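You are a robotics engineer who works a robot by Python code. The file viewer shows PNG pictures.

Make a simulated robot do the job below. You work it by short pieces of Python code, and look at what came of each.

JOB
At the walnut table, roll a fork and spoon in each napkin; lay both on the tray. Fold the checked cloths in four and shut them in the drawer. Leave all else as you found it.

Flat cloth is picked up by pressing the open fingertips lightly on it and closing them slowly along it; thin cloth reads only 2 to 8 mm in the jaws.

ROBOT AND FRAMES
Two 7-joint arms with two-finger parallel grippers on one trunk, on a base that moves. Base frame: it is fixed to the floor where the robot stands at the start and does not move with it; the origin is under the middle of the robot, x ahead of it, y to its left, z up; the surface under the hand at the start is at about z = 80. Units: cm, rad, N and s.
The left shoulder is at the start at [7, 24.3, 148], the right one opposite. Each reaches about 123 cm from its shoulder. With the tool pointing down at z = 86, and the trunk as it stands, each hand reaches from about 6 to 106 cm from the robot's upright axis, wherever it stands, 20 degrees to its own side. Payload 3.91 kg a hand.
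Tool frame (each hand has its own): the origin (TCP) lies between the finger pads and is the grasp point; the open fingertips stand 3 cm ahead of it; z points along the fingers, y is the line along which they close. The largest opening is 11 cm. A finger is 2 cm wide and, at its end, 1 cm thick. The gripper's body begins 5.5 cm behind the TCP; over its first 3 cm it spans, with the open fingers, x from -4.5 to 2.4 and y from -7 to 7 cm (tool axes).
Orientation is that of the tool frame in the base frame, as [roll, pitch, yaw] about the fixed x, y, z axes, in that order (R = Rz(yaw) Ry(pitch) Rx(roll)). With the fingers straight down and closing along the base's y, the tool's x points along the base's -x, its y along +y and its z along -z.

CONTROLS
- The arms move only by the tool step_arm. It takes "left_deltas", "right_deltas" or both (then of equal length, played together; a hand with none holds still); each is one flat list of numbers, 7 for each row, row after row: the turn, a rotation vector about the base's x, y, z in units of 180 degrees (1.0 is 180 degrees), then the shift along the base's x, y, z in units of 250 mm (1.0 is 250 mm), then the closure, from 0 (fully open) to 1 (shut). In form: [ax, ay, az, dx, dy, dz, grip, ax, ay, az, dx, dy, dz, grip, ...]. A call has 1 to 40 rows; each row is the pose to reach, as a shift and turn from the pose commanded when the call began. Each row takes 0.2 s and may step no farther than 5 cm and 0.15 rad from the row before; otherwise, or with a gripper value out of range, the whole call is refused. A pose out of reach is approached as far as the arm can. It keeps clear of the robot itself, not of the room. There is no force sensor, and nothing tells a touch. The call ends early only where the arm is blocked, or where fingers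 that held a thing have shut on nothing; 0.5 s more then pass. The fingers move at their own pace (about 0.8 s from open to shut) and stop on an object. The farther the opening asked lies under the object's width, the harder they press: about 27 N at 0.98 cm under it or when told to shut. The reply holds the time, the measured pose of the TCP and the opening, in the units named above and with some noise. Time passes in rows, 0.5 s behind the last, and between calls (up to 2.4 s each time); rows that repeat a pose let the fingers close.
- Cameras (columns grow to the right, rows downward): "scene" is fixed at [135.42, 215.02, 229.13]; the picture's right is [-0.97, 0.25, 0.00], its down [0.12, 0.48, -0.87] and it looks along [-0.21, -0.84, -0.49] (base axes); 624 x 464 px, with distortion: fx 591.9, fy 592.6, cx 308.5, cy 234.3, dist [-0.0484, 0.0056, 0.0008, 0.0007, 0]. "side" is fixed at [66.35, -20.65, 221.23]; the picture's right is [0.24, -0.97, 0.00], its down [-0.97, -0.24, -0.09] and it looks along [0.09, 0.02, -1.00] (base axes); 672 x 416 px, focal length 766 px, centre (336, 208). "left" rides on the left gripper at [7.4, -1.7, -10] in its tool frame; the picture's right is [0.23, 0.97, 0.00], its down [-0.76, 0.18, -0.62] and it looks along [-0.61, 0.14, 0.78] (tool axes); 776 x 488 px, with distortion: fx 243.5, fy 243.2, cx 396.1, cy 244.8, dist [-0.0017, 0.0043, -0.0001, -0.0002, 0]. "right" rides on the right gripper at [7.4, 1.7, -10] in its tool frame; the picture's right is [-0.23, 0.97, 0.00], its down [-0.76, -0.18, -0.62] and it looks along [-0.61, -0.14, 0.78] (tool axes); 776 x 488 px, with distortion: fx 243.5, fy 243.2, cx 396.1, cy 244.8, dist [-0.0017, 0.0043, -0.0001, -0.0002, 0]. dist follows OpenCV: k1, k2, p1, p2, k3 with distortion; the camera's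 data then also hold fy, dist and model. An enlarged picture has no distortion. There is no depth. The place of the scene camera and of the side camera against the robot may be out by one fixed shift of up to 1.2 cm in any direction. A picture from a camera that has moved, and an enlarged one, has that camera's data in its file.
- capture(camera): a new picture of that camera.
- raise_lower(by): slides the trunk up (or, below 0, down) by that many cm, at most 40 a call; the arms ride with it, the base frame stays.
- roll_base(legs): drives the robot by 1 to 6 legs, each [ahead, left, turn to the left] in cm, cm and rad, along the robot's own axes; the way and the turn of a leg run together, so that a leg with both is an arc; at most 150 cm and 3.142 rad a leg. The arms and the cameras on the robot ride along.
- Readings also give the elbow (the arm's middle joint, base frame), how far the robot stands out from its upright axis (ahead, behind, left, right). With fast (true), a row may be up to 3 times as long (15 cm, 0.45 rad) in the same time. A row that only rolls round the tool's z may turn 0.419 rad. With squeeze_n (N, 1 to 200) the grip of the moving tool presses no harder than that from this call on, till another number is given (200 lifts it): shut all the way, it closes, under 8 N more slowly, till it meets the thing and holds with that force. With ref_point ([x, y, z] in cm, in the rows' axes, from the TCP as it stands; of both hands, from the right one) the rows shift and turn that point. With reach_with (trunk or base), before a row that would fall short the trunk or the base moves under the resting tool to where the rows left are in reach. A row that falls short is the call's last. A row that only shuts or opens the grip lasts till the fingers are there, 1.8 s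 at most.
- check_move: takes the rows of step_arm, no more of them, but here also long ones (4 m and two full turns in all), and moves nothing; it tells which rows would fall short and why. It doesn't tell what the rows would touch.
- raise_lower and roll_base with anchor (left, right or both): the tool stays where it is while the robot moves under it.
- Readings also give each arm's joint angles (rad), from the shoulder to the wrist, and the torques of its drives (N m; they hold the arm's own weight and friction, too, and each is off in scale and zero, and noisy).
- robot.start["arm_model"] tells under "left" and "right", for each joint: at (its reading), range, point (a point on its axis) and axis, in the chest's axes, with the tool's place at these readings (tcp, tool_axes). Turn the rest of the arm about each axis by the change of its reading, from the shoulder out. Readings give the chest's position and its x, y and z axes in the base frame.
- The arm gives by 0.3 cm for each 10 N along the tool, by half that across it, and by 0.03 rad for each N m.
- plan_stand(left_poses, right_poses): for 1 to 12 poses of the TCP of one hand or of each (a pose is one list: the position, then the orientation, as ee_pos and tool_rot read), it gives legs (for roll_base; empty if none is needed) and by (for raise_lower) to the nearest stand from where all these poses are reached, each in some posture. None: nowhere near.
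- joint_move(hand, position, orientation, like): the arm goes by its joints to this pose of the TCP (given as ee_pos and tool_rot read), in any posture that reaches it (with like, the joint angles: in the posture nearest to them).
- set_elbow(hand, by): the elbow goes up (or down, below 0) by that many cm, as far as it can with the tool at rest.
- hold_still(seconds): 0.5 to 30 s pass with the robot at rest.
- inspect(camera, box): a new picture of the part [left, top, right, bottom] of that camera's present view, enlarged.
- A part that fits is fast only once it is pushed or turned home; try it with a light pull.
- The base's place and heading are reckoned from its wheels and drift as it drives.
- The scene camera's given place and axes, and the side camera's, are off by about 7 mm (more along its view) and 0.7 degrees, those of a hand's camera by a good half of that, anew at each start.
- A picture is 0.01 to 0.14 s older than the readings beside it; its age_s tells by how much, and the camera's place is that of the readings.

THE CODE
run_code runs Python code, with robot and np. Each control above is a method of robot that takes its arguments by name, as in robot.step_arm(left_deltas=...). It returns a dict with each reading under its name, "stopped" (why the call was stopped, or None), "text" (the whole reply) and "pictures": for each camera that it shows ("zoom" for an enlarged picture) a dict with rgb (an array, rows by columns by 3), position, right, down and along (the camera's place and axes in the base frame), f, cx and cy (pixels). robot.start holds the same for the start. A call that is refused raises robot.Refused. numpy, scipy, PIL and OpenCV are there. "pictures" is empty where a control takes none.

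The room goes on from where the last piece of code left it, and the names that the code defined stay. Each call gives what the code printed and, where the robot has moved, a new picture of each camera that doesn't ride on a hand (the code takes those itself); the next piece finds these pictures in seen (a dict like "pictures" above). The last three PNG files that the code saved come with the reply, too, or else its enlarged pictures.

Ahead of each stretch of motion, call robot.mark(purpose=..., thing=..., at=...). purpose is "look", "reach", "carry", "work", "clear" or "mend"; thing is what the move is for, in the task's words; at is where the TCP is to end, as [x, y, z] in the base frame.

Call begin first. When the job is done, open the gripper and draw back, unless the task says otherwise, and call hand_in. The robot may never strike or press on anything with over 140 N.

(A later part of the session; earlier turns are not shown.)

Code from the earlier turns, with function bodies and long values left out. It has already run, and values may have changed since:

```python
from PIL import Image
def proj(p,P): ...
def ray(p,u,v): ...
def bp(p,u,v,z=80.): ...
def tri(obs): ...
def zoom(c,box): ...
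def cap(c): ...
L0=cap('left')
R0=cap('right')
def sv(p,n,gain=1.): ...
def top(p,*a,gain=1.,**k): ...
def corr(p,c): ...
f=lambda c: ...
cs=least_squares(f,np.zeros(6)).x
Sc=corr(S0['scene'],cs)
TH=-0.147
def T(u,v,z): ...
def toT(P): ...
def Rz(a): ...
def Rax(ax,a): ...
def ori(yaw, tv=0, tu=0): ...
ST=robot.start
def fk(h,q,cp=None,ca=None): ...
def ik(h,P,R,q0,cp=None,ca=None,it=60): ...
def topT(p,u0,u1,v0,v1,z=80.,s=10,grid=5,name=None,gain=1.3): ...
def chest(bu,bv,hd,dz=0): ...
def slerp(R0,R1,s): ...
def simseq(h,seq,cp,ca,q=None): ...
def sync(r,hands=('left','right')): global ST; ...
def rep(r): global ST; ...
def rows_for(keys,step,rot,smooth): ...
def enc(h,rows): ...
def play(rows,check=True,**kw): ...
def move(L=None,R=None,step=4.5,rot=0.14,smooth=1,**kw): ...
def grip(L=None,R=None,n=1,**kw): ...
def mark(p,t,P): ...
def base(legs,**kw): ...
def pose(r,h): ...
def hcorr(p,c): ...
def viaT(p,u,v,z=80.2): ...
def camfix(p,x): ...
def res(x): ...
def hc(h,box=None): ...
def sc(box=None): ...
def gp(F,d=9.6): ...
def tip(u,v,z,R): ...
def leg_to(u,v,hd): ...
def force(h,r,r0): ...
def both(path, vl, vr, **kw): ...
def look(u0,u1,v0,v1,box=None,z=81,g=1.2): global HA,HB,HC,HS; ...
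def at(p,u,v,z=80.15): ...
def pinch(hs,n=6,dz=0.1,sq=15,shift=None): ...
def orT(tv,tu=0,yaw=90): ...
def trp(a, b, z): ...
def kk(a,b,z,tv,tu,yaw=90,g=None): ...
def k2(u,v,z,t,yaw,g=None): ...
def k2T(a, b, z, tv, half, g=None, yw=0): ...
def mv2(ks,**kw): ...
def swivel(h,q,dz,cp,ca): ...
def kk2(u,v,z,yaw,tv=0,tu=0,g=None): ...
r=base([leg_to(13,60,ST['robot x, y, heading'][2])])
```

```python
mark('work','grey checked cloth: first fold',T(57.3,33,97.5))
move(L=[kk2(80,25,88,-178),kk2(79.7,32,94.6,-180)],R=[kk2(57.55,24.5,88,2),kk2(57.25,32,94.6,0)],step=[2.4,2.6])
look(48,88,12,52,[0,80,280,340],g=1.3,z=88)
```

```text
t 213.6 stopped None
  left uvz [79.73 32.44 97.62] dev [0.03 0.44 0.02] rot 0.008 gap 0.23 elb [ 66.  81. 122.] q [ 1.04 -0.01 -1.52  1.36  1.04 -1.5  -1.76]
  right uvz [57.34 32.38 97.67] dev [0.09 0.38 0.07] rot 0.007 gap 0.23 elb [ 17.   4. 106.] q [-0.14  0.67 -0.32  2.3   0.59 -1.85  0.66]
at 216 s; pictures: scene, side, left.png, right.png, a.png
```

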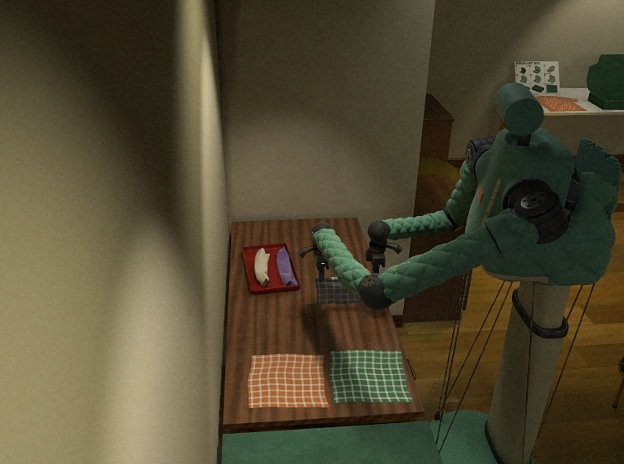

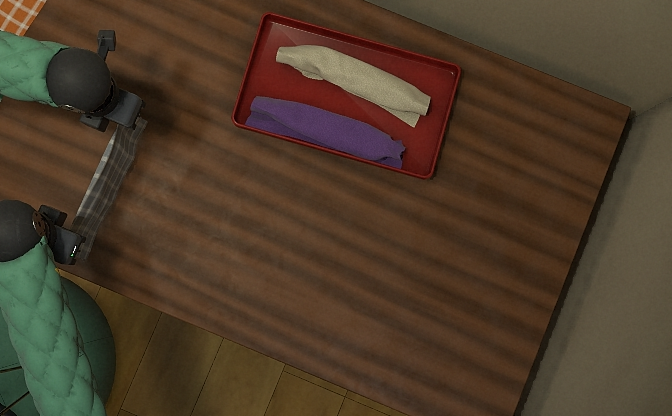

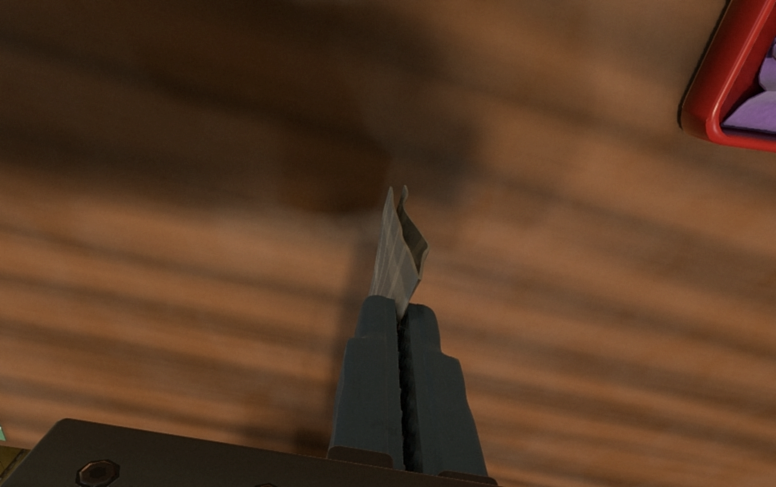

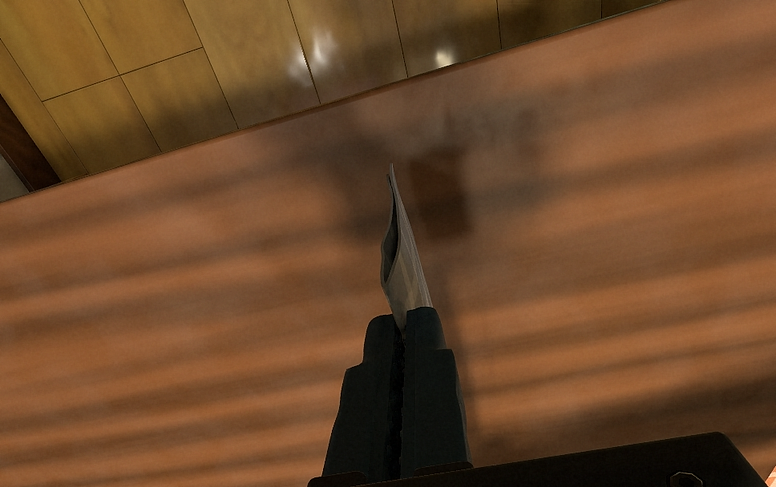

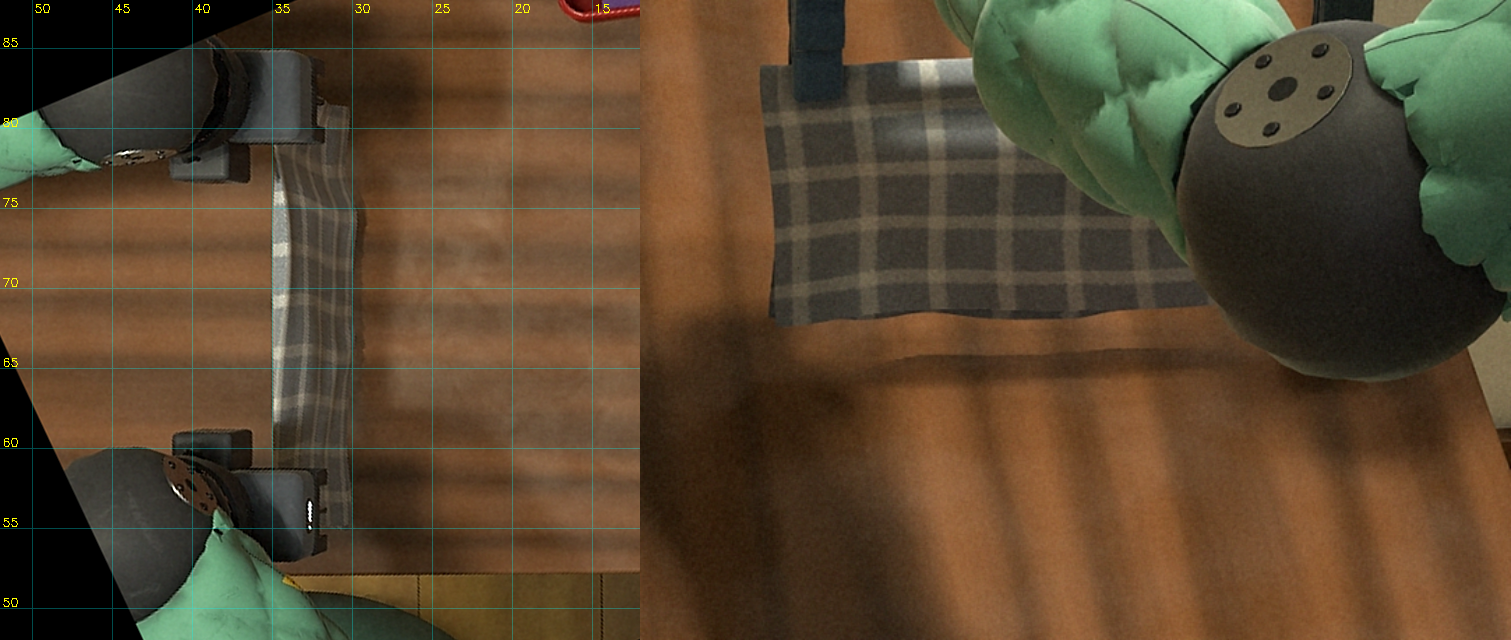

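```python
def lay1(uL,uR,v0,v1,z0=94.6,tu=-26):
    pts=[(v0+2,z0-2,0),(v0+(v1-v0)*.55,85.8,tu*.5),(v1-1.5,82.2,tu*.9),(v1,81.3,tu)]
    return move(L=[kk2(uL,v,z,-180,0,t) for v,z,t in pts],R=[kk2(uR,v,z,0,0,t) for v,z,t in pts],step=[2,2.2,2,1.2],rot=.08)
mark('work','grey checked cloth: lay down folded',T(57.6,50,84))
lay1(80.05,57.6,32,49)
mark('clear','grey checked cloth',T(57.6,54,89))
grip(2,2)
mark('reach','green checked cloth, middle line',T(56.5,75,83))
move(L=[kk2(80.05,51.3,84.6,-180,0,-24),kk2(79.3,63,86.5,-180,0,-10,3.4),kk2(78.5,73.5,84.5,-180)],R=[kk2(57.6,51.3,84.6,0,0,-24),kk2(57,63,86.5,0,0,-10,3.4),kk2(56.5,75,84.5,0)],step=[2.2,3.5,3.2],rot=.1)
a=hc('left');b=hc('right')
A=topT(a,48,92,50,94,z=80.15,s=15,gain=1.3);B=topT(b,48,92,50,94,z=80.15,s=15,gain=1.4);Image.fromarray(np.hstack([A,B])).save('a.png')
topT(sc([0,60,200,290]),50,88,28,60,z=80.3,s=18,name='b.png');sv(b,'right.png',1.3)
```

```text
t 219.6 stopped None
  left uvz [80.07 50.69 84.03] dev [0.02 0.38 0.03] rot 0.002 gap 0.23 elb [ 57. 102. 114.] q [ 0.8   0.38 -1.43  1.51  1.08 -0.96 -2.07]
  right uvz [57.62 50.59 84.1 ] dev [0.02 0.27 0.1 ] rot 0.005 gap 0.23 elb [ 36.  14. 104.] q [ 0.32  0.51 -1.16  1.95  0.29 -2.01  1.13]
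t 220.5 stopped None
  left uvz [80.08 50.61 84.03] dev [0.03 0.29 0.03] rot 0.003 gap 2.03 elb [ 57. 102. 114.] q [ 0.8   0.38 -1.43  1.51  1.08 -0.96 -2.07]
  right uvz [57.6  50.54 84.07] dev [-0.    0.23  0.07] rot 0.004 gap 2.03 elb [ 36.  14. 104.] q [ 0.32  0.51 -1.16  1.95  0.29 -2.01  1.13]
t 223.7 stopped None
  left uvz [78.51 73.93 87.53] dev [0.01 0.43 0.03] rot 0.008 gap 3.35 elb [ 55. 116. 122.] q [ 0.91  0.67 -1.53  1.74  0.98 -1.3  -1.98]
  right uvz [56.52 75.28 87.53] dev [0.02 0.28 0.03] rot 0.004 gap 3.44 elb [ 40.  28. 100.] q [ 0.38  0.23 -1.22  1.88  0.43 -1.77  1.28]
at 224 s; pictures: scene, side, a.png, b.png, right.png
```

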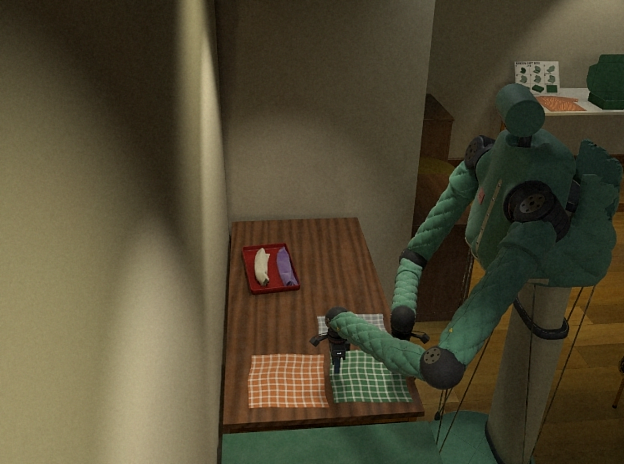

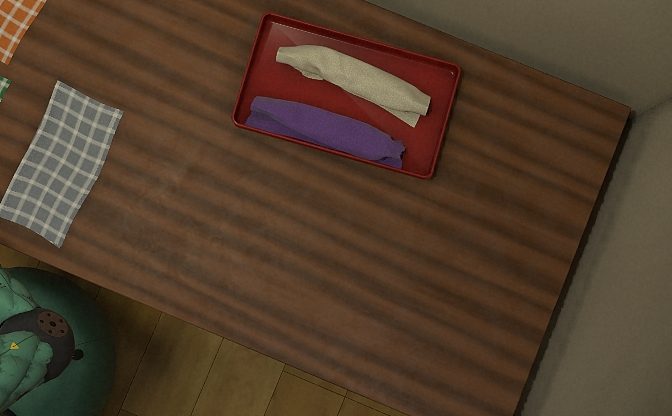

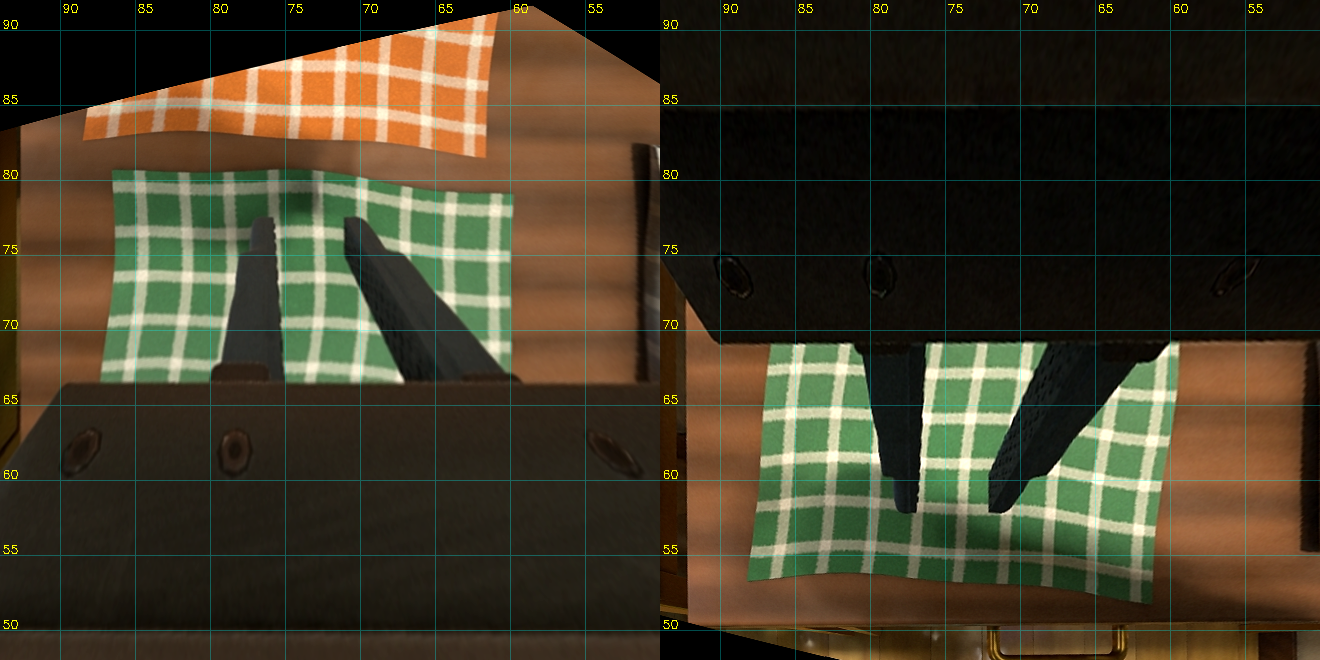

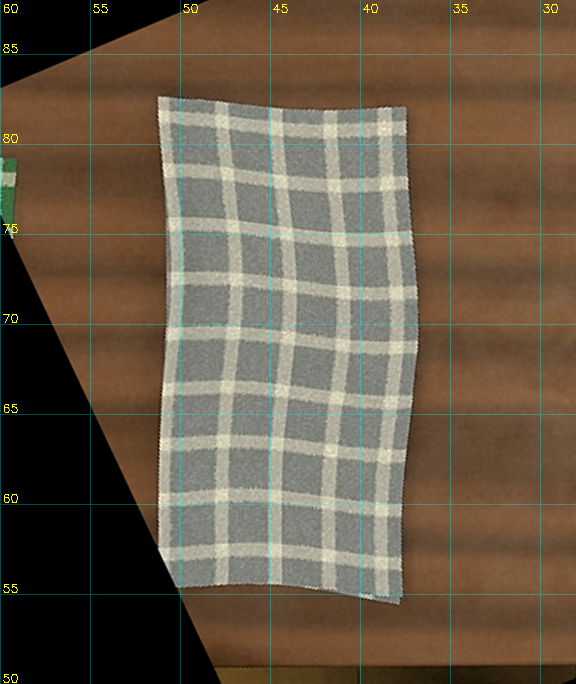

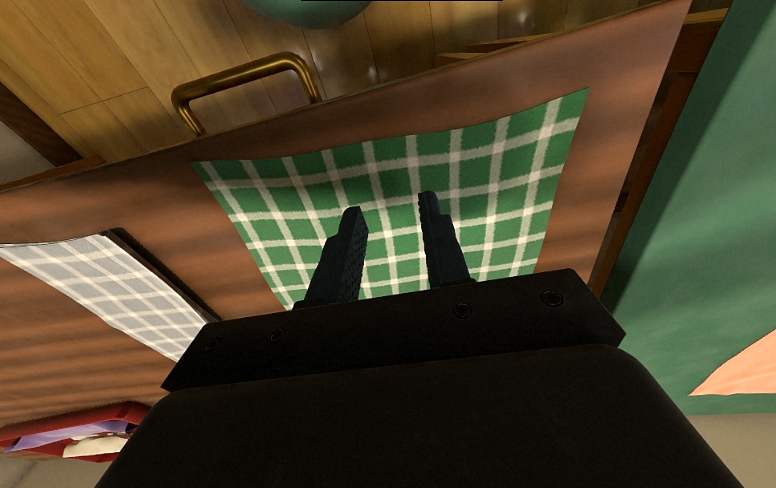

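```python
sync(ST)
PIC_h1=b
move(L=[(T(78,73.15,83.8),ori(-183.5),3.4),(T(78,73.15,82.93),None,None)],R=[(T(55.7,74.55,83.8),ori(-3.5),3.4),(T(55.7,74.55,82.93),None,None)],step=[1.6,.5])
mark('work','green checked cloth: first fold',T(55.7,70,97.5))
r=grip(0,0,squeeze_n=15)
assert r['left_finger_gap']>.15 and r['right_finger_gap']>.15
move(L=[kk2(78,73,88,-183),kk2(78.2,70,94.6,-180)],R=[kk2(55.7,74,88,-3),kk2(55.9,70,94.6,0)],step=[2.4,2.6])
look(48,88,50,90,[0,0,200,290],g=1.3,z=88)
```

```text
t 225.2 stopped None
  left uvz [78.02 73.1  83.14] dev [ 0.02 -0.05  0.21] rot 0.006 gap 3.35 elb [ 56. 114. 121.] q [ 0.9   0.63 -1.58  1.67  0.96 -1.24 -2.05]
  right uvz [55.68 74.55 83.18] dev [-0.02 -0.    0.25] rot 0.004 gap 3.44 elb [ 38.  27. 100.] q [ 0.34  0.25 -1.23  1.82  0.4  -1.69  1.31]
t 226.9 stopped None
  left uvz [78.03 73.06 83.14] dev [ 0.03 -0.09  0.21] rot 0.009 gap 0.22 elb [ 56. 114. 121.] q [ 0.9   0.63 -1.58  1.67  0.95 -1.25 -2.05]
  right uvz [55.76 74.56 83.17] dev [0.06 0.01 0.24] rot 0.005 gap 0.23 elb [ 38.  27. 100.] q [ 0.34  0.24 -1.23  1.82  0.4  -1.7   1.32]
t 229.4 stopped None
  left uvz [78.25 69.74 97.6 ] dev [ 0.05 -0.26  0.  ] rot 0.005 gap 0.23 elb [ 58. 115. 125.] q [ 1.01  0.65 -1.5   1.87  1.05 -1.44 -1.9 ]
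  right uvz [55.94 69.99 97.63] dev [ 0.04 -0.01  0.03] rot 0.003 gap 0.23 elb [ 44.  23. 104.] q [ 0.48  0.33 -1.22  2.1   0.59 -1.9   1.39]
at 231 s; pictures: scene, side, left.png, right.png, a.png
```

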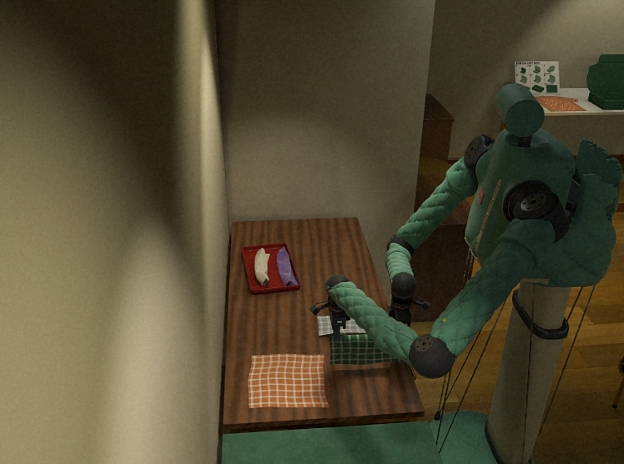

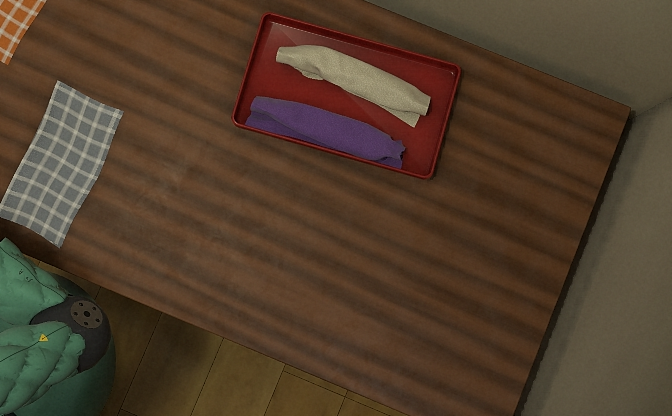

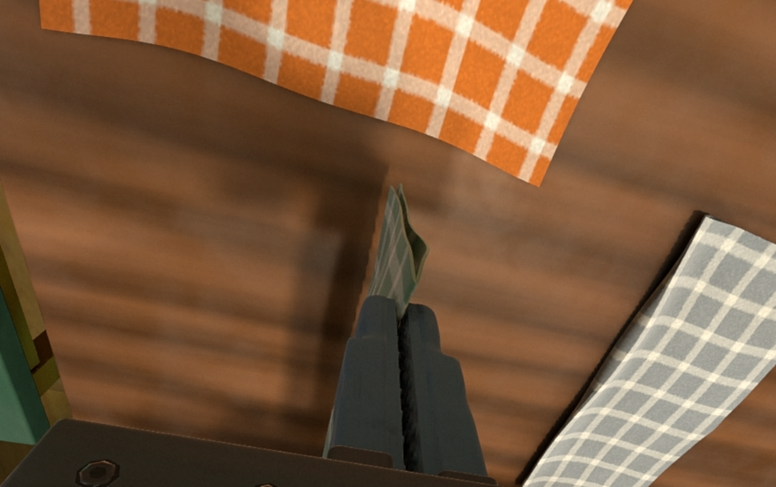

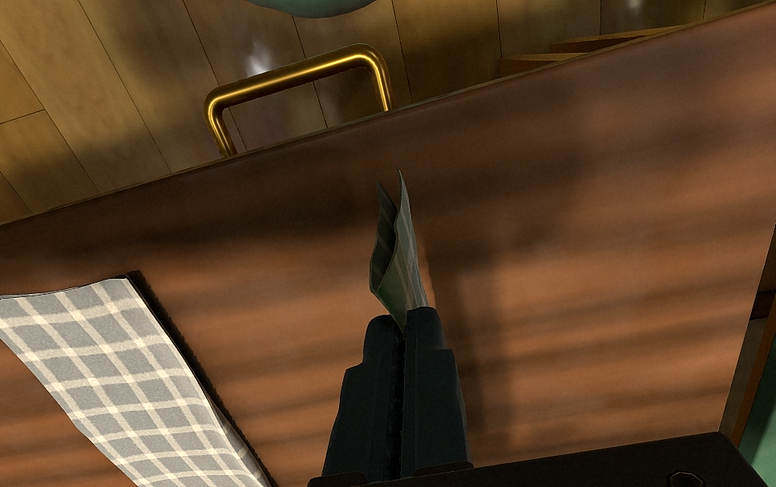

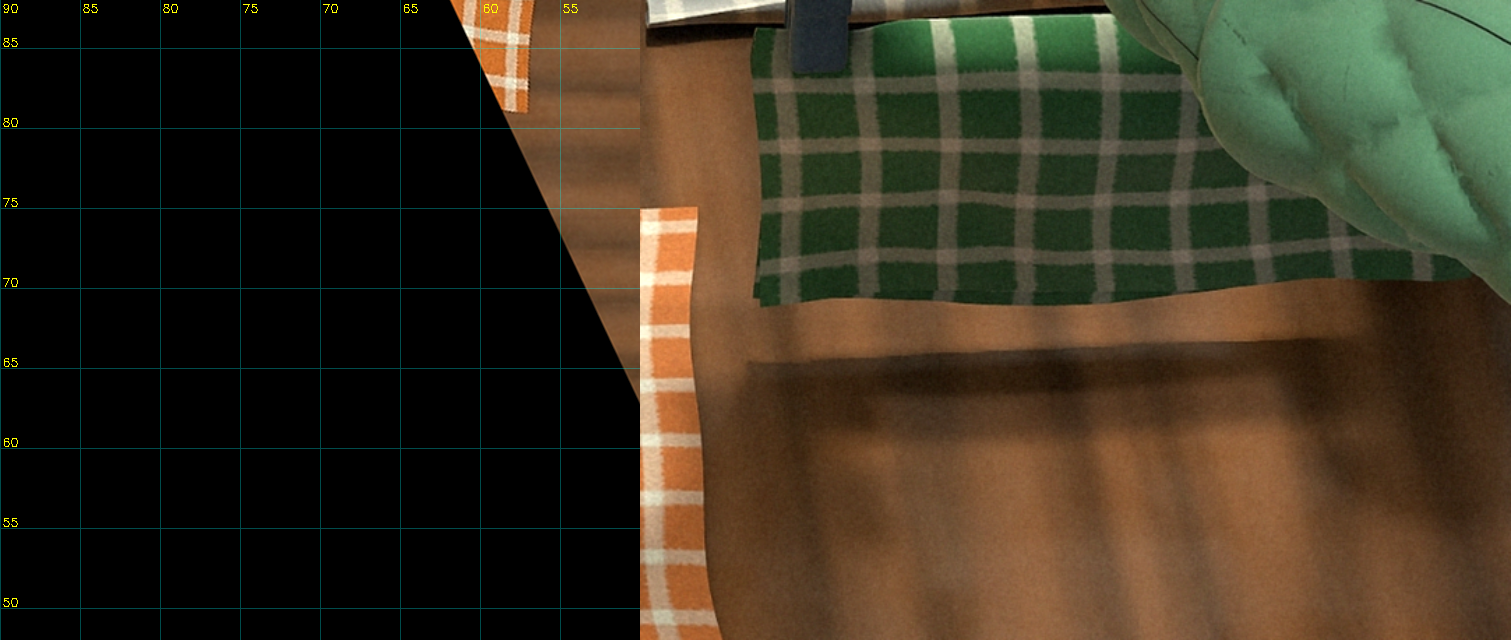

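```python
PIC_h2=HB
mark('work','green checked cloth: lay down folded',T(55.9,87.5,84))
lay1(78.2,55.9,70,86.5,tu=-22)
mark('clear','green checked cloth',T(55.9,90,89))
grip(2,2)
mark('reach','orange checked cloth, middle line',T(85.5,75,83))
move(L=[kk2(78.4,88.3,85,-180,0,-20),kk2(93,80,87.5,-181,0,-8,3.4),kk2(107.5,73.2,84.5,-183)],R=[kk2(56.1,88.3,85,0,0,-20),kk2(70.5,81,87.5,-1,0,-8,3.4),kk2(85.6,75,84.5,-3)],step=[2.2,3.8,3.4],rot=.1)
a=hc('left');b=hc('right')
A=topT(a,72,116,50,94,z=80.15,s=15,gain=1.3);B=topT(b,72,116,50,94,z=80.15,s=15,gain=1.4);Image.fromarray(np.hstack([A,B])).save('a.png')
sv(zoom('scene',[300,340,430,430]),'b.png',1.3)
```

```text
t 234.5 stopped None
  left uvz [78.17 87.54 84.09] dev [-0.03 -0.08  0.01] rot 0.007 gap 0.23 elb [ 46. 126. 124.] q [ 0.78  0.92 -1.42  1.69  1.32 -0.88 -2.45]
  right uvz [55.91 87.61 84.11] dev [ 0.01 -0.01  0.03] rot 0.005 gap 0.23 elb [ 48.  45. 104.] q [ 0.56 -0.07 -1.48  1.47  0.51 -1.97  1.46]
t 235.5 stopped None
  left uvz [78.22 87.5  84.14] dev [ 0.02 -0.12  0.06] rot 0.007 gap 2.03 elb [ 46. 126. 124.] q [ 0.78  0.92 -1.42  1.69  1.32 -0.89 -2.45]
  right uvz [55.91 87.58 84.17] dev [ 0.01 -0.04  0.09] rot 0.005 gap 2.03 elb [ 48.  45. 104.] q [ 0.56 -0.07 -1.48  1.47  0.51 -1.97  1.46]
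t 238.6 stopped None
  left uvz [107.43  73.17  87.56] dev [-0.07 -0.03  0.06] rot 0.007 gap 3.44 elb [ 67.  98. 125.] q [ 1.08  0.3  -1.47  0.9   1.22 -1.24 -2.56]
  right uvz [85.59 75.   87.61] dev [-0.01  0.    0.11] rot 0.004 gap 3.44 elb [ 59.  32. 113.] q [ 0.81  0.16 -1.29  1.34  0.81 -1.51  1.15]
at 239 s; pictures: scene, side, a.png, b.png
```

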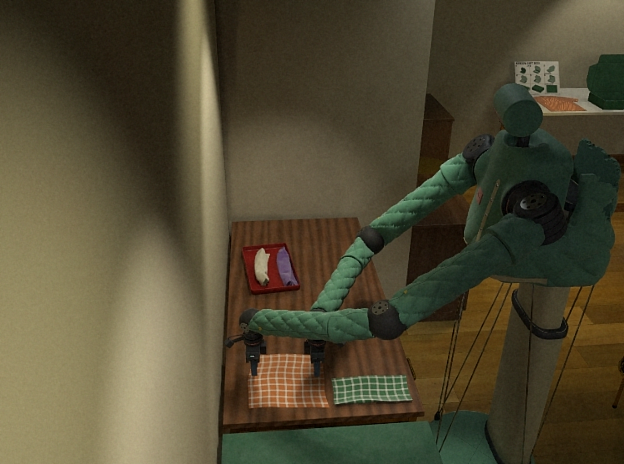

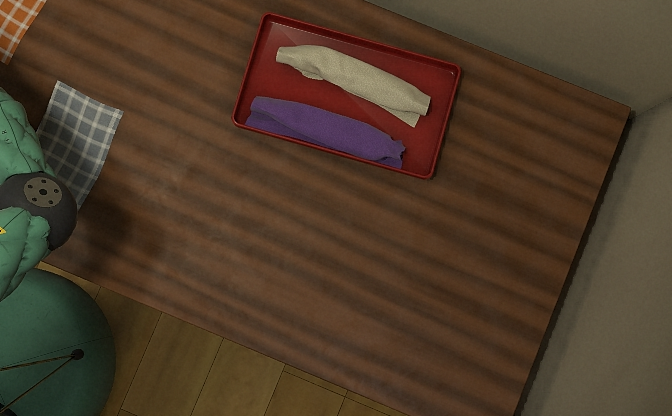

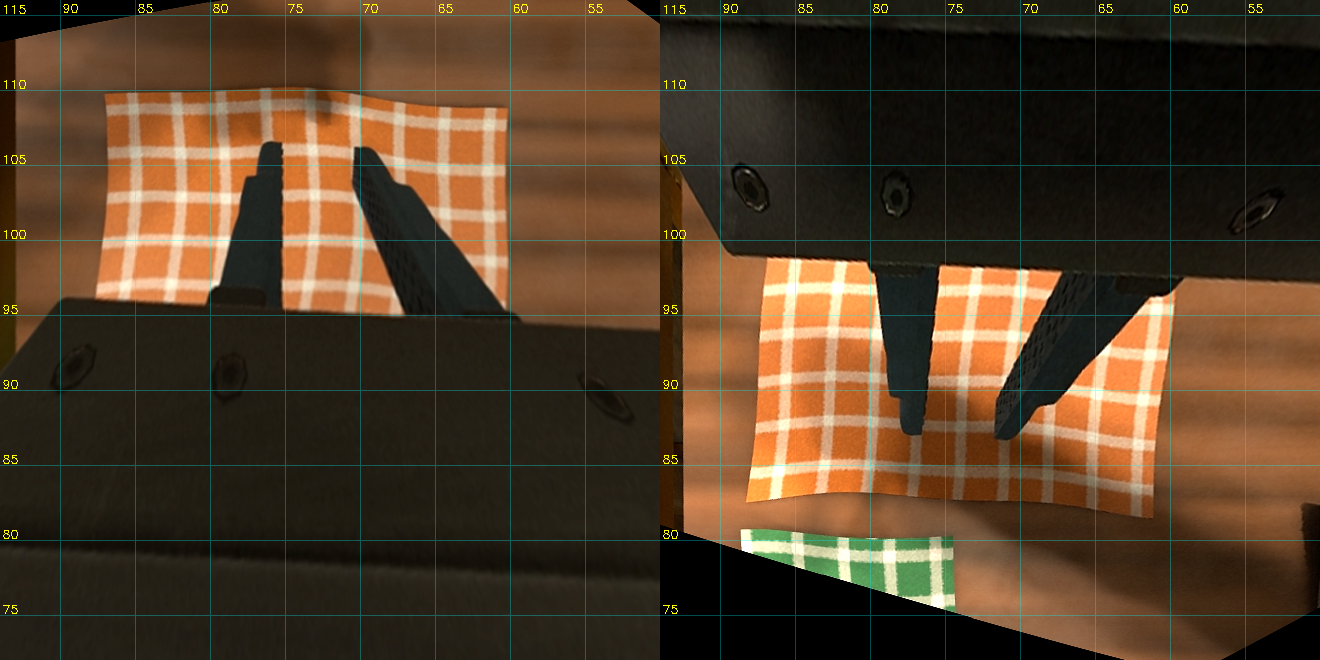

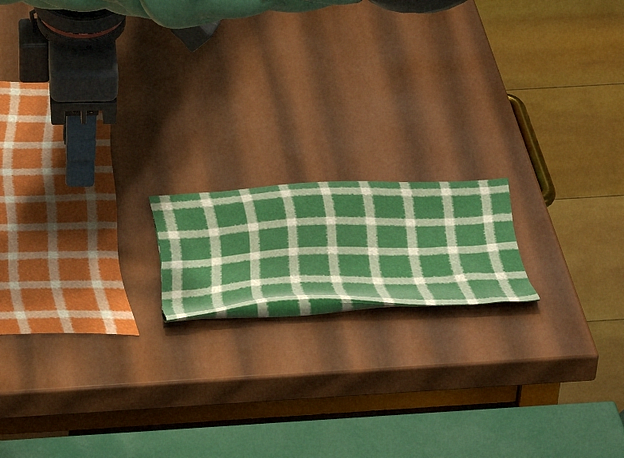

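```python
move(L=[(T(107.6,73.6,83.8),ori(-182.3),3.4),(T(107.6,73.6,82.93),None,None)],R=[(T(85.2,74.5,83.8),ori(-2.3),3.4),(T(85.2,74.5,82.93),None,None)],step=[1.6,.5])
mark('work','orange checked cloth: first fold',T(56.6,53,98))
r=grip(0,0,squeeze_n=15)
assert r['left_finger_gap']>.15 and r['right_finger_gap']>.15
move(L=[kk2(107.6,72.5,88,-182.3),kk2(105.5,67,95,-181),kk2(84,53,95.3,-180),kk2(79,52.7,94.8,-180)],R=[kk2(85.2,73.4,88,-2.3),kk2(83.1,67.4,95,-1),kk2(61.6,53,95.3,0),kk2(56.6,52.7,94.8,0)],step=[2.4,2.8,3.2,1.8])
look(48,88,34,74,[0,0,200,290],g=1.3,z=88)
```

```text
t 240.0 stopped None
  left uvz [107.6   73.43  83.22] dev [ 0.   -0.17  0.29] rot 0.007 gap 3.44 elb [ 66.  95. 123.] q [ 1.05  0.25 -1.48  0.78  1.23 -1.18 -2.61]
  right uvz [85.18 74.58 83.19] dev [-0.02  0.08  0.26] rot 0.004 gap 3.44 elb [ 58.  33. 112.] q [ 0.78  0.15 -1.32  1.28  0.79 -1.44  1.12]
t 242.2 stopped None
  left uvz [107.71  73.44  83.21] dev [ 0.11 -0.16  0.28] rot 0.009 gap 0.23 elb [ 66.  95. 123.] q [ 1.05  0.25 -1.48  0.77  1.23 -1.17 -2.62]
  right uvz [85.27 74.53 83.19] dev [0.07 0.03 0.26] rot 0.006 gap 0.23 elb [ 58.  33. 112.] q [ 0.79  0.14 -1.31  1.27  0.8  -1.44  1.1 ]
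t 247.3 stopped None
  left uvz [78.93 52.63 97.89] dev [-0.07 -0.07  0.09] rot 0.005 gap 0.23 elb [ 65. 101. 124.] q [ 1.06  0.35 -1.56  1.7   1.07 -1.47 -1.76]
  right uvz [56.56 52.71 97.84] dev [-0.04  0.01  0.04] rot 0.003 gap 0.23 elb [ 44.   4. 115.] q [ 0.61  0.72 -1.32  2.27  0.76 -1.67  1.4 ]
at 250 s; pictures: scene, side, left.png, right.png, a.png
```

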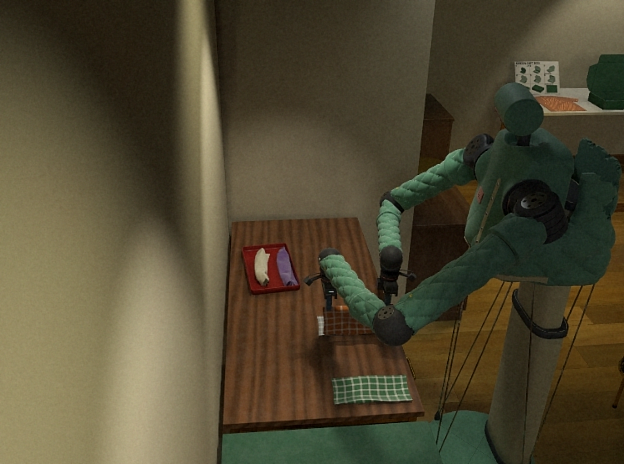

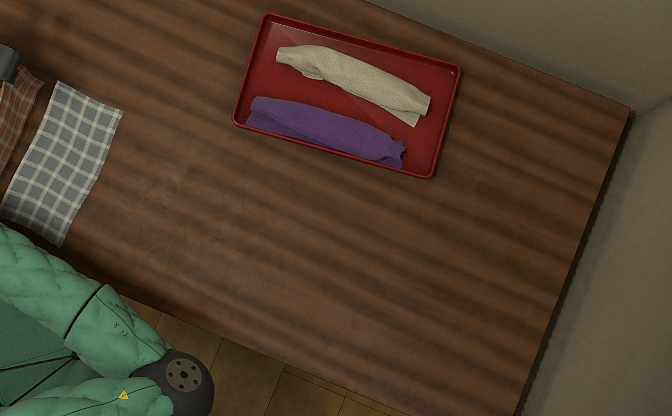

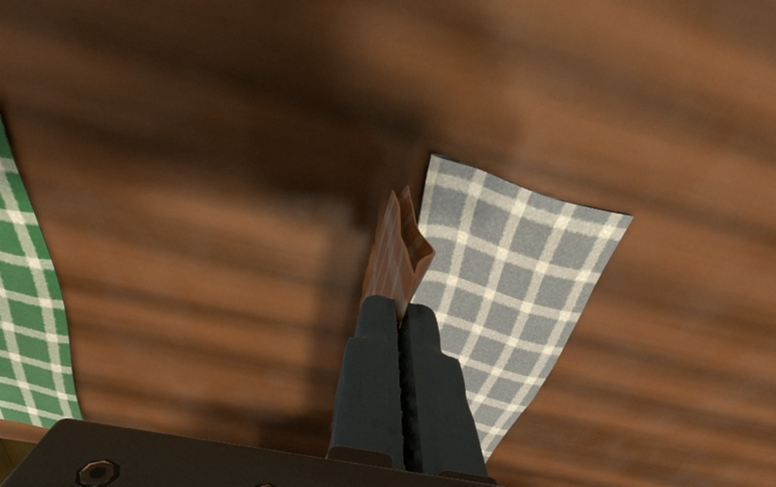

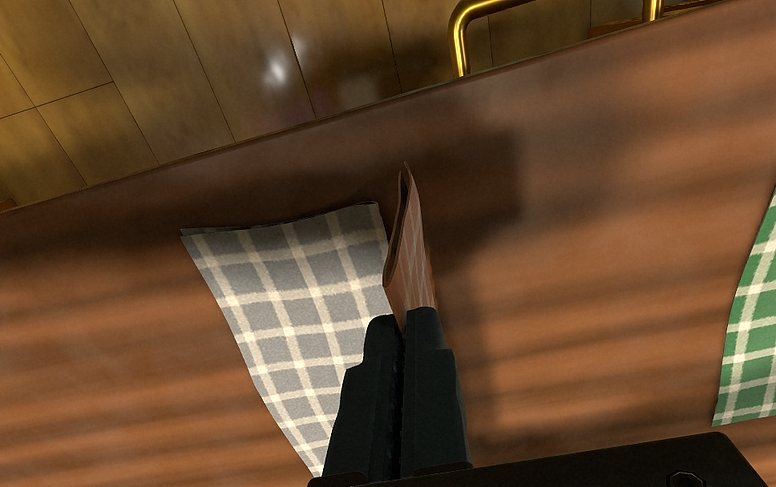

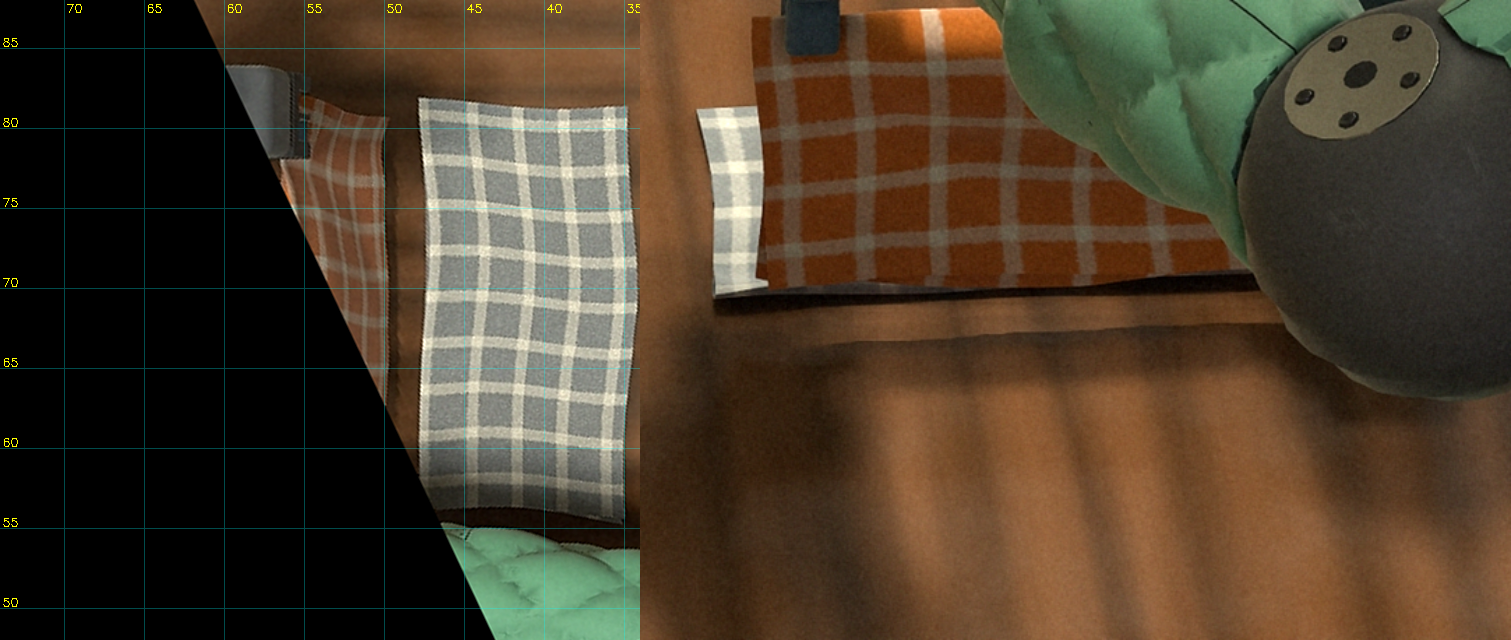

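```python
PIC_h3=HB
mark('work','orange checked cloth: lay down folded',T(56.6,69.5,84))
lay1(79,56.6,52.7,68.4,tu=-22)
mark('clear','orange checked cloth',T(56.6,72,89))
grip(2,2)
for o in ([(PIC_h1,181,96),(PIC_h2,214,103),(PIC_h3,460,11)],[(PIC_h1,297,61),(PIC_h2,370,53)]):
    X,e=tri(o);print(toT(X).round(2),e)
print('table edge',at(PIC_h2,225,158,80),at(PIC_h2,390,110,80),at(PIC_h1,690,0,80))
z=corr(zoom('scene',[385,345,435,385]),cs);sv(z,'a.png',1.8)
```

```text
t 253.6 stopped None
  left uvz [79.02 69.43 84.1 ] dev [ 0.02 -0.09  0.02] rot 0.006 gap 0.25 elb [ 54. 116. 120.] q [ 0.84  0.67 -1.5   1.66  1.17 -0.92 -2.17]
  right uvz [56.54 69.53 84.13] dev [-0.06  0.01  0.05] rot 0.002 gap 0.23 elb [ 52.  27. 108.] q [ 0.66  0.26 -1.58  1.78  0.64 -1.91  1.54]
t 254.4 stopped None
  left uvz [79.03 69.37 84.13] dev [ 0.03 -0.15  0.05] rot 0.006 gap 2.05 elb [ 54. 116. 120.] q [ 0.84  0.67 -1.5   1.66  1.17 -0.92 -2.17]
  right uvz [56.63 69.49 84.1 ] dev [ 0.03 -0.03  0.02] rot 0.004 gap 2.03 elb [ 52.  27. 108.] q [ 0.67  0.26 -1.58  1.78  0.65 -1.91  1.54]
[47.6  57.87 72.53] [array([-0.9, -0.9]), array([-0.3, -1.2]), array([0.3, 2.8])]
[47.59 69.1  72.47] [array([-0.5, -1.6]), array([0.2, 1.9])]
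table edge [50.39 60.12 80.  ] [50.28 70.09 80.  ] [50.51 92.18 80.  ]
at 254 s; pictures: scene, side, a.png
```

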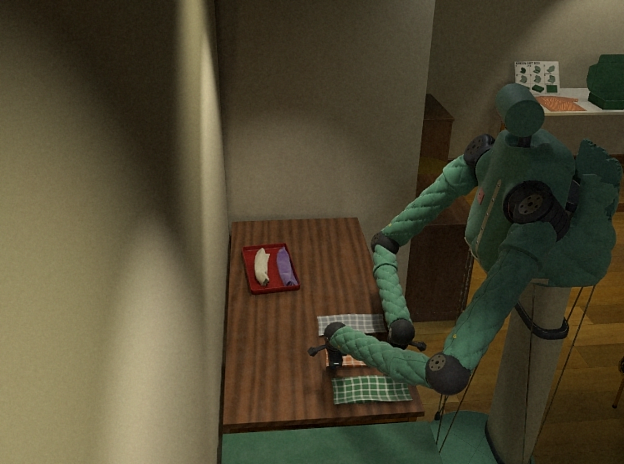

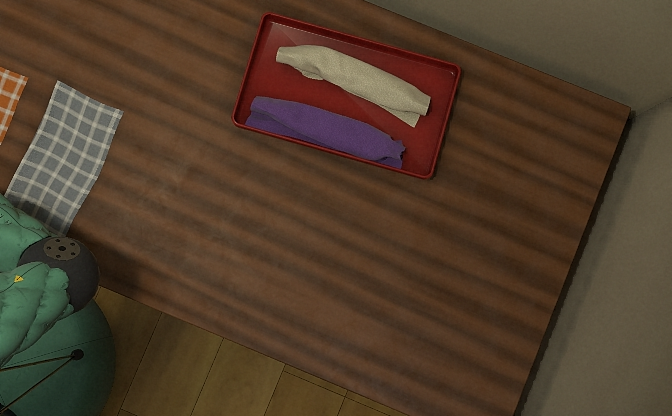

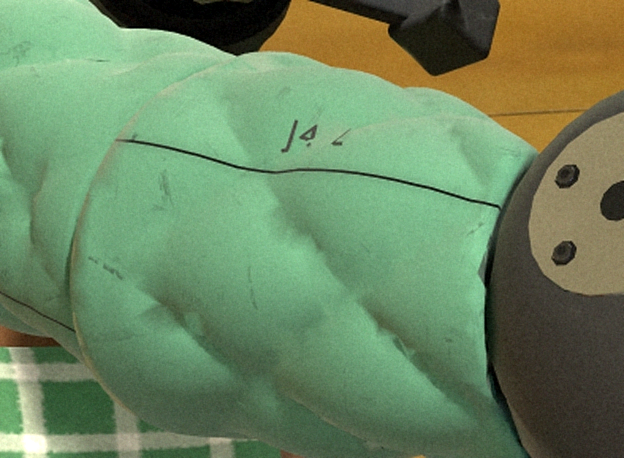

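```python
mark('reach','drawer handle',T(46.5,63.5,73.5))
move(L=[kk2(79,70.3,85,-180,0,-20),(T(88,78,95),ori(-100),3.5)],R=[kk2(56.6,70.3,85,0,0,-20),(T(64,62,95),ori(80,-20),3.5)],step=[2.2,3],rot=.145)
a=hc('left');b=hc('right');sv(a,'left.png',1.8);sv(b,'right.png',1.8)
print([toT(bp(Sc,u,v,0)).round(0) for u,v in((614,405),(624,464),(560,464))])
A=topT(a,-120,60,-20,160,z=0,s=3.5,grid=20,gain=2);B=topT(b,-120,60,-20,160,z=0,s=3.5,grid=20,gain=2);Image.fromarray(np.hstack([A,B])).save('a.png')
```

```text
t 257.3 stopped None
  left uvz [88.06 77.93 95.04] dev [ 0.06 -0.07  0.04] rot 0.007 gap 3.35 elb [ 56. 116. 123.] q [ 0.92  0.67 -1.32  1.65  1.05 -1.44 -0.79]
  right uvz [63.97 61.95 95.02] dev [-0.03 -0.05  0.02] rot 0.005 gap 3.33 elb [ 66.  16. 132.] q [ 1.24  0.45 -2.05  2.12  0.61 -1.35  0.54]
[array([-78.,  24.,  -0.]), array([-63.,  60.,   0.]), array([-32.,  57.,  -0.])]
at 257 s; pictures: scene, side, left.png, right.png, a.png
```

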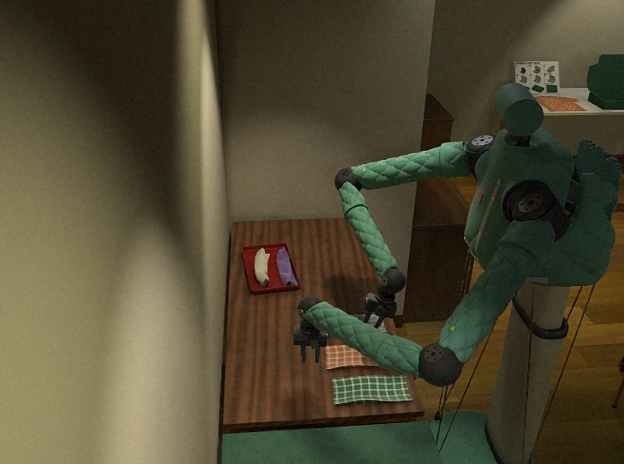

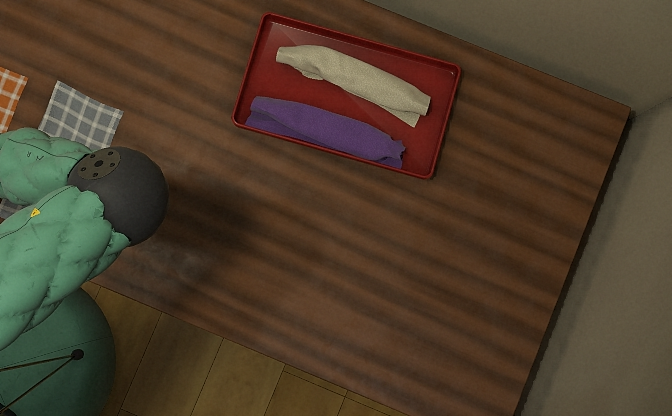

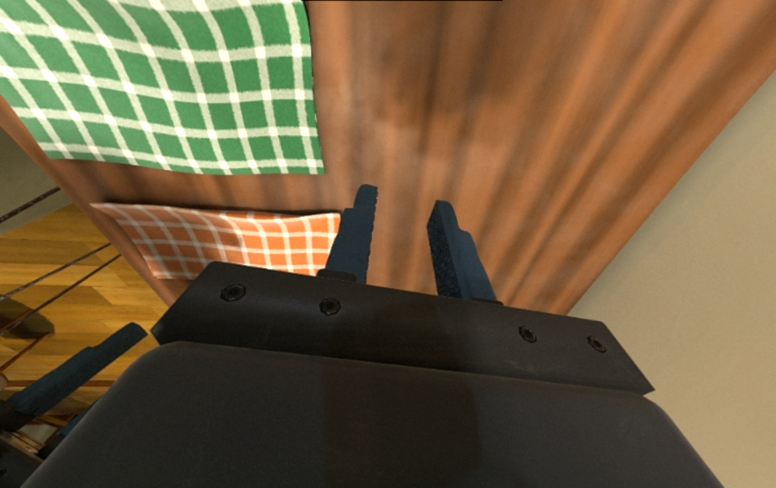

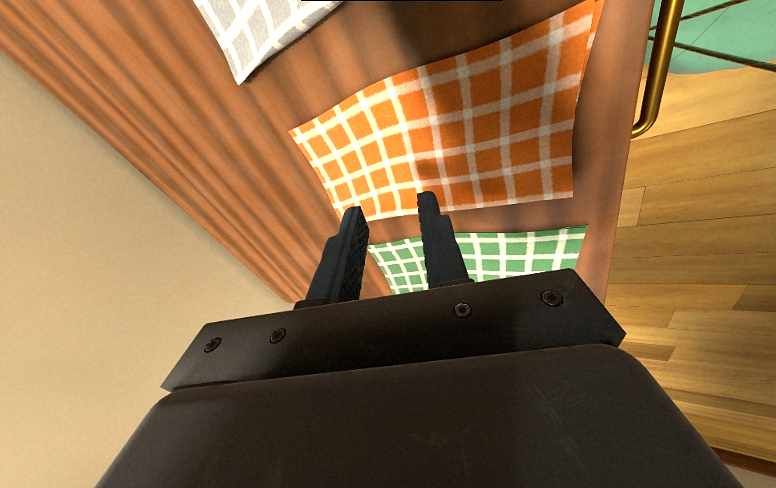

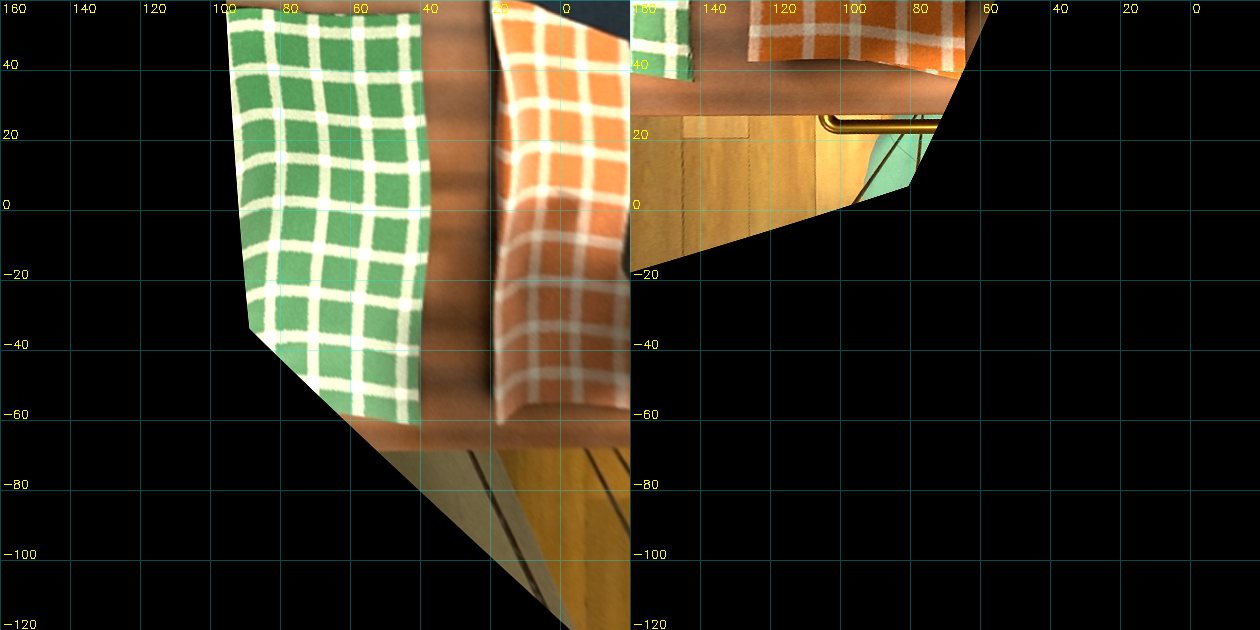

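```python
def synth(h,P,R):
    p0=L0 if h=='left' else R0; P0,Rt=p0['tool']; q=dict(p0)
    for k in('right','down','along'): q[k]=R@Rt.T@p0[k]
    q['position']=P+R@Rt.T@(p0['position']-P0); return q
q=synth('left',T(75.9,40,83.94),ori(90))
for uv in((665,302),(776,378),(720,270),(770,200),(640,330)): print(uv,toT(bp(q,*uv,0)).round(0),toT(ray(q,*uv)).round(2))
q=synth('right',T(76,2.9,83.92),ori(90))
for uv in((665,365),(720,315),(776,370),(700,290),(770,230)): print(uv,toT(bp(q,*uv,0)).round(0),toT(ray(q,*uv)).round(2))
```

```text
(665, 302) [-107.  112.    0.] [-0.83  0.36 -0.42]
(776, 378) [-282.  172.    0.] [-0.91  0.35 -0.24]
(720, 270) [-111.   83.    0.] [-0.87  0.23 -0.43]
(770, 200) [-88.  46.   0.] [-0.87  0.07 -0.49]
(640, 330) [-118.  140.    0.] [-0.81  0.44 -0.39]
(665, 365) [-91. 238.   0.] [-0.54  0.79 -0.3 ]
(720, 315) [-95. 170.   0.] [-0.65  0.67 -0.36]
(776, 370) [-176.  263.    0.] [-0.66  0.71 -0.25]
(700, 290) [-71. 140.   0.] [-0.64  0.64 -0.42]
(770, 230) [-79.  99.   0.] [-0.74  0.5  -0.45]
at 257 s; pictures: none, as the robot has not moved
```

```python
r=base([leg_to(-16,62,TH)])
RH=ori(90,-48)
move(R=[(T(38,63.5,84),ori(88,-40),4.5),(T(42,63.5,77.4),RH,4.5)],step=[3.5,2.5],rot=.1)
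b=hc('right');sv(b,'right.png',1.6);PIC_h4=b
sv(zoom('scene',[385,335,465,415]),'a.png',1.6)
```

```text
[-6.29, 63.8, -0.153] [81.0, 27.0, 64.0, 54.0]
t 259.8 stopped None
  left uvz [59.37 79.19 95.18] dev [0. 0. 0.] rot 0.000 gap 3.35 elb [ 27. 117. 123.] q [ 0.92  0.67 -1.32  1.65  1.05 -1.44 -0.79]
  right uvz [35.43 63.15 95.19] dev [0. 0. 0.] rot 0.000 gap 3.33 elb [ 38.  18. 132.] q [ 1.24  0.45 -2.05  2.12  0.61 -1.35  0.55]
t 261.9 stopped None
  left uvz [59.52 79.18 95.09] dev [ 0.15 -0.01 -0.09] rot 0.003 gap 3.35 elb [ 27. 117. 123.] q [ 0.92  0.67 -1.32  1.65  1.05 -1.44 -0.79]
  right uvz [42.18 63.45 77.35] dev [ 0.18 -0.05 -0.05] rot 0.004 gap 4.5 elb [ 35.  24. 120.] q [ 1.02  0.32 -2.2   1.72 -0.04 -1.35  0.6 ]
at 262 s; pictures: scene, side, right.png, a.png
```

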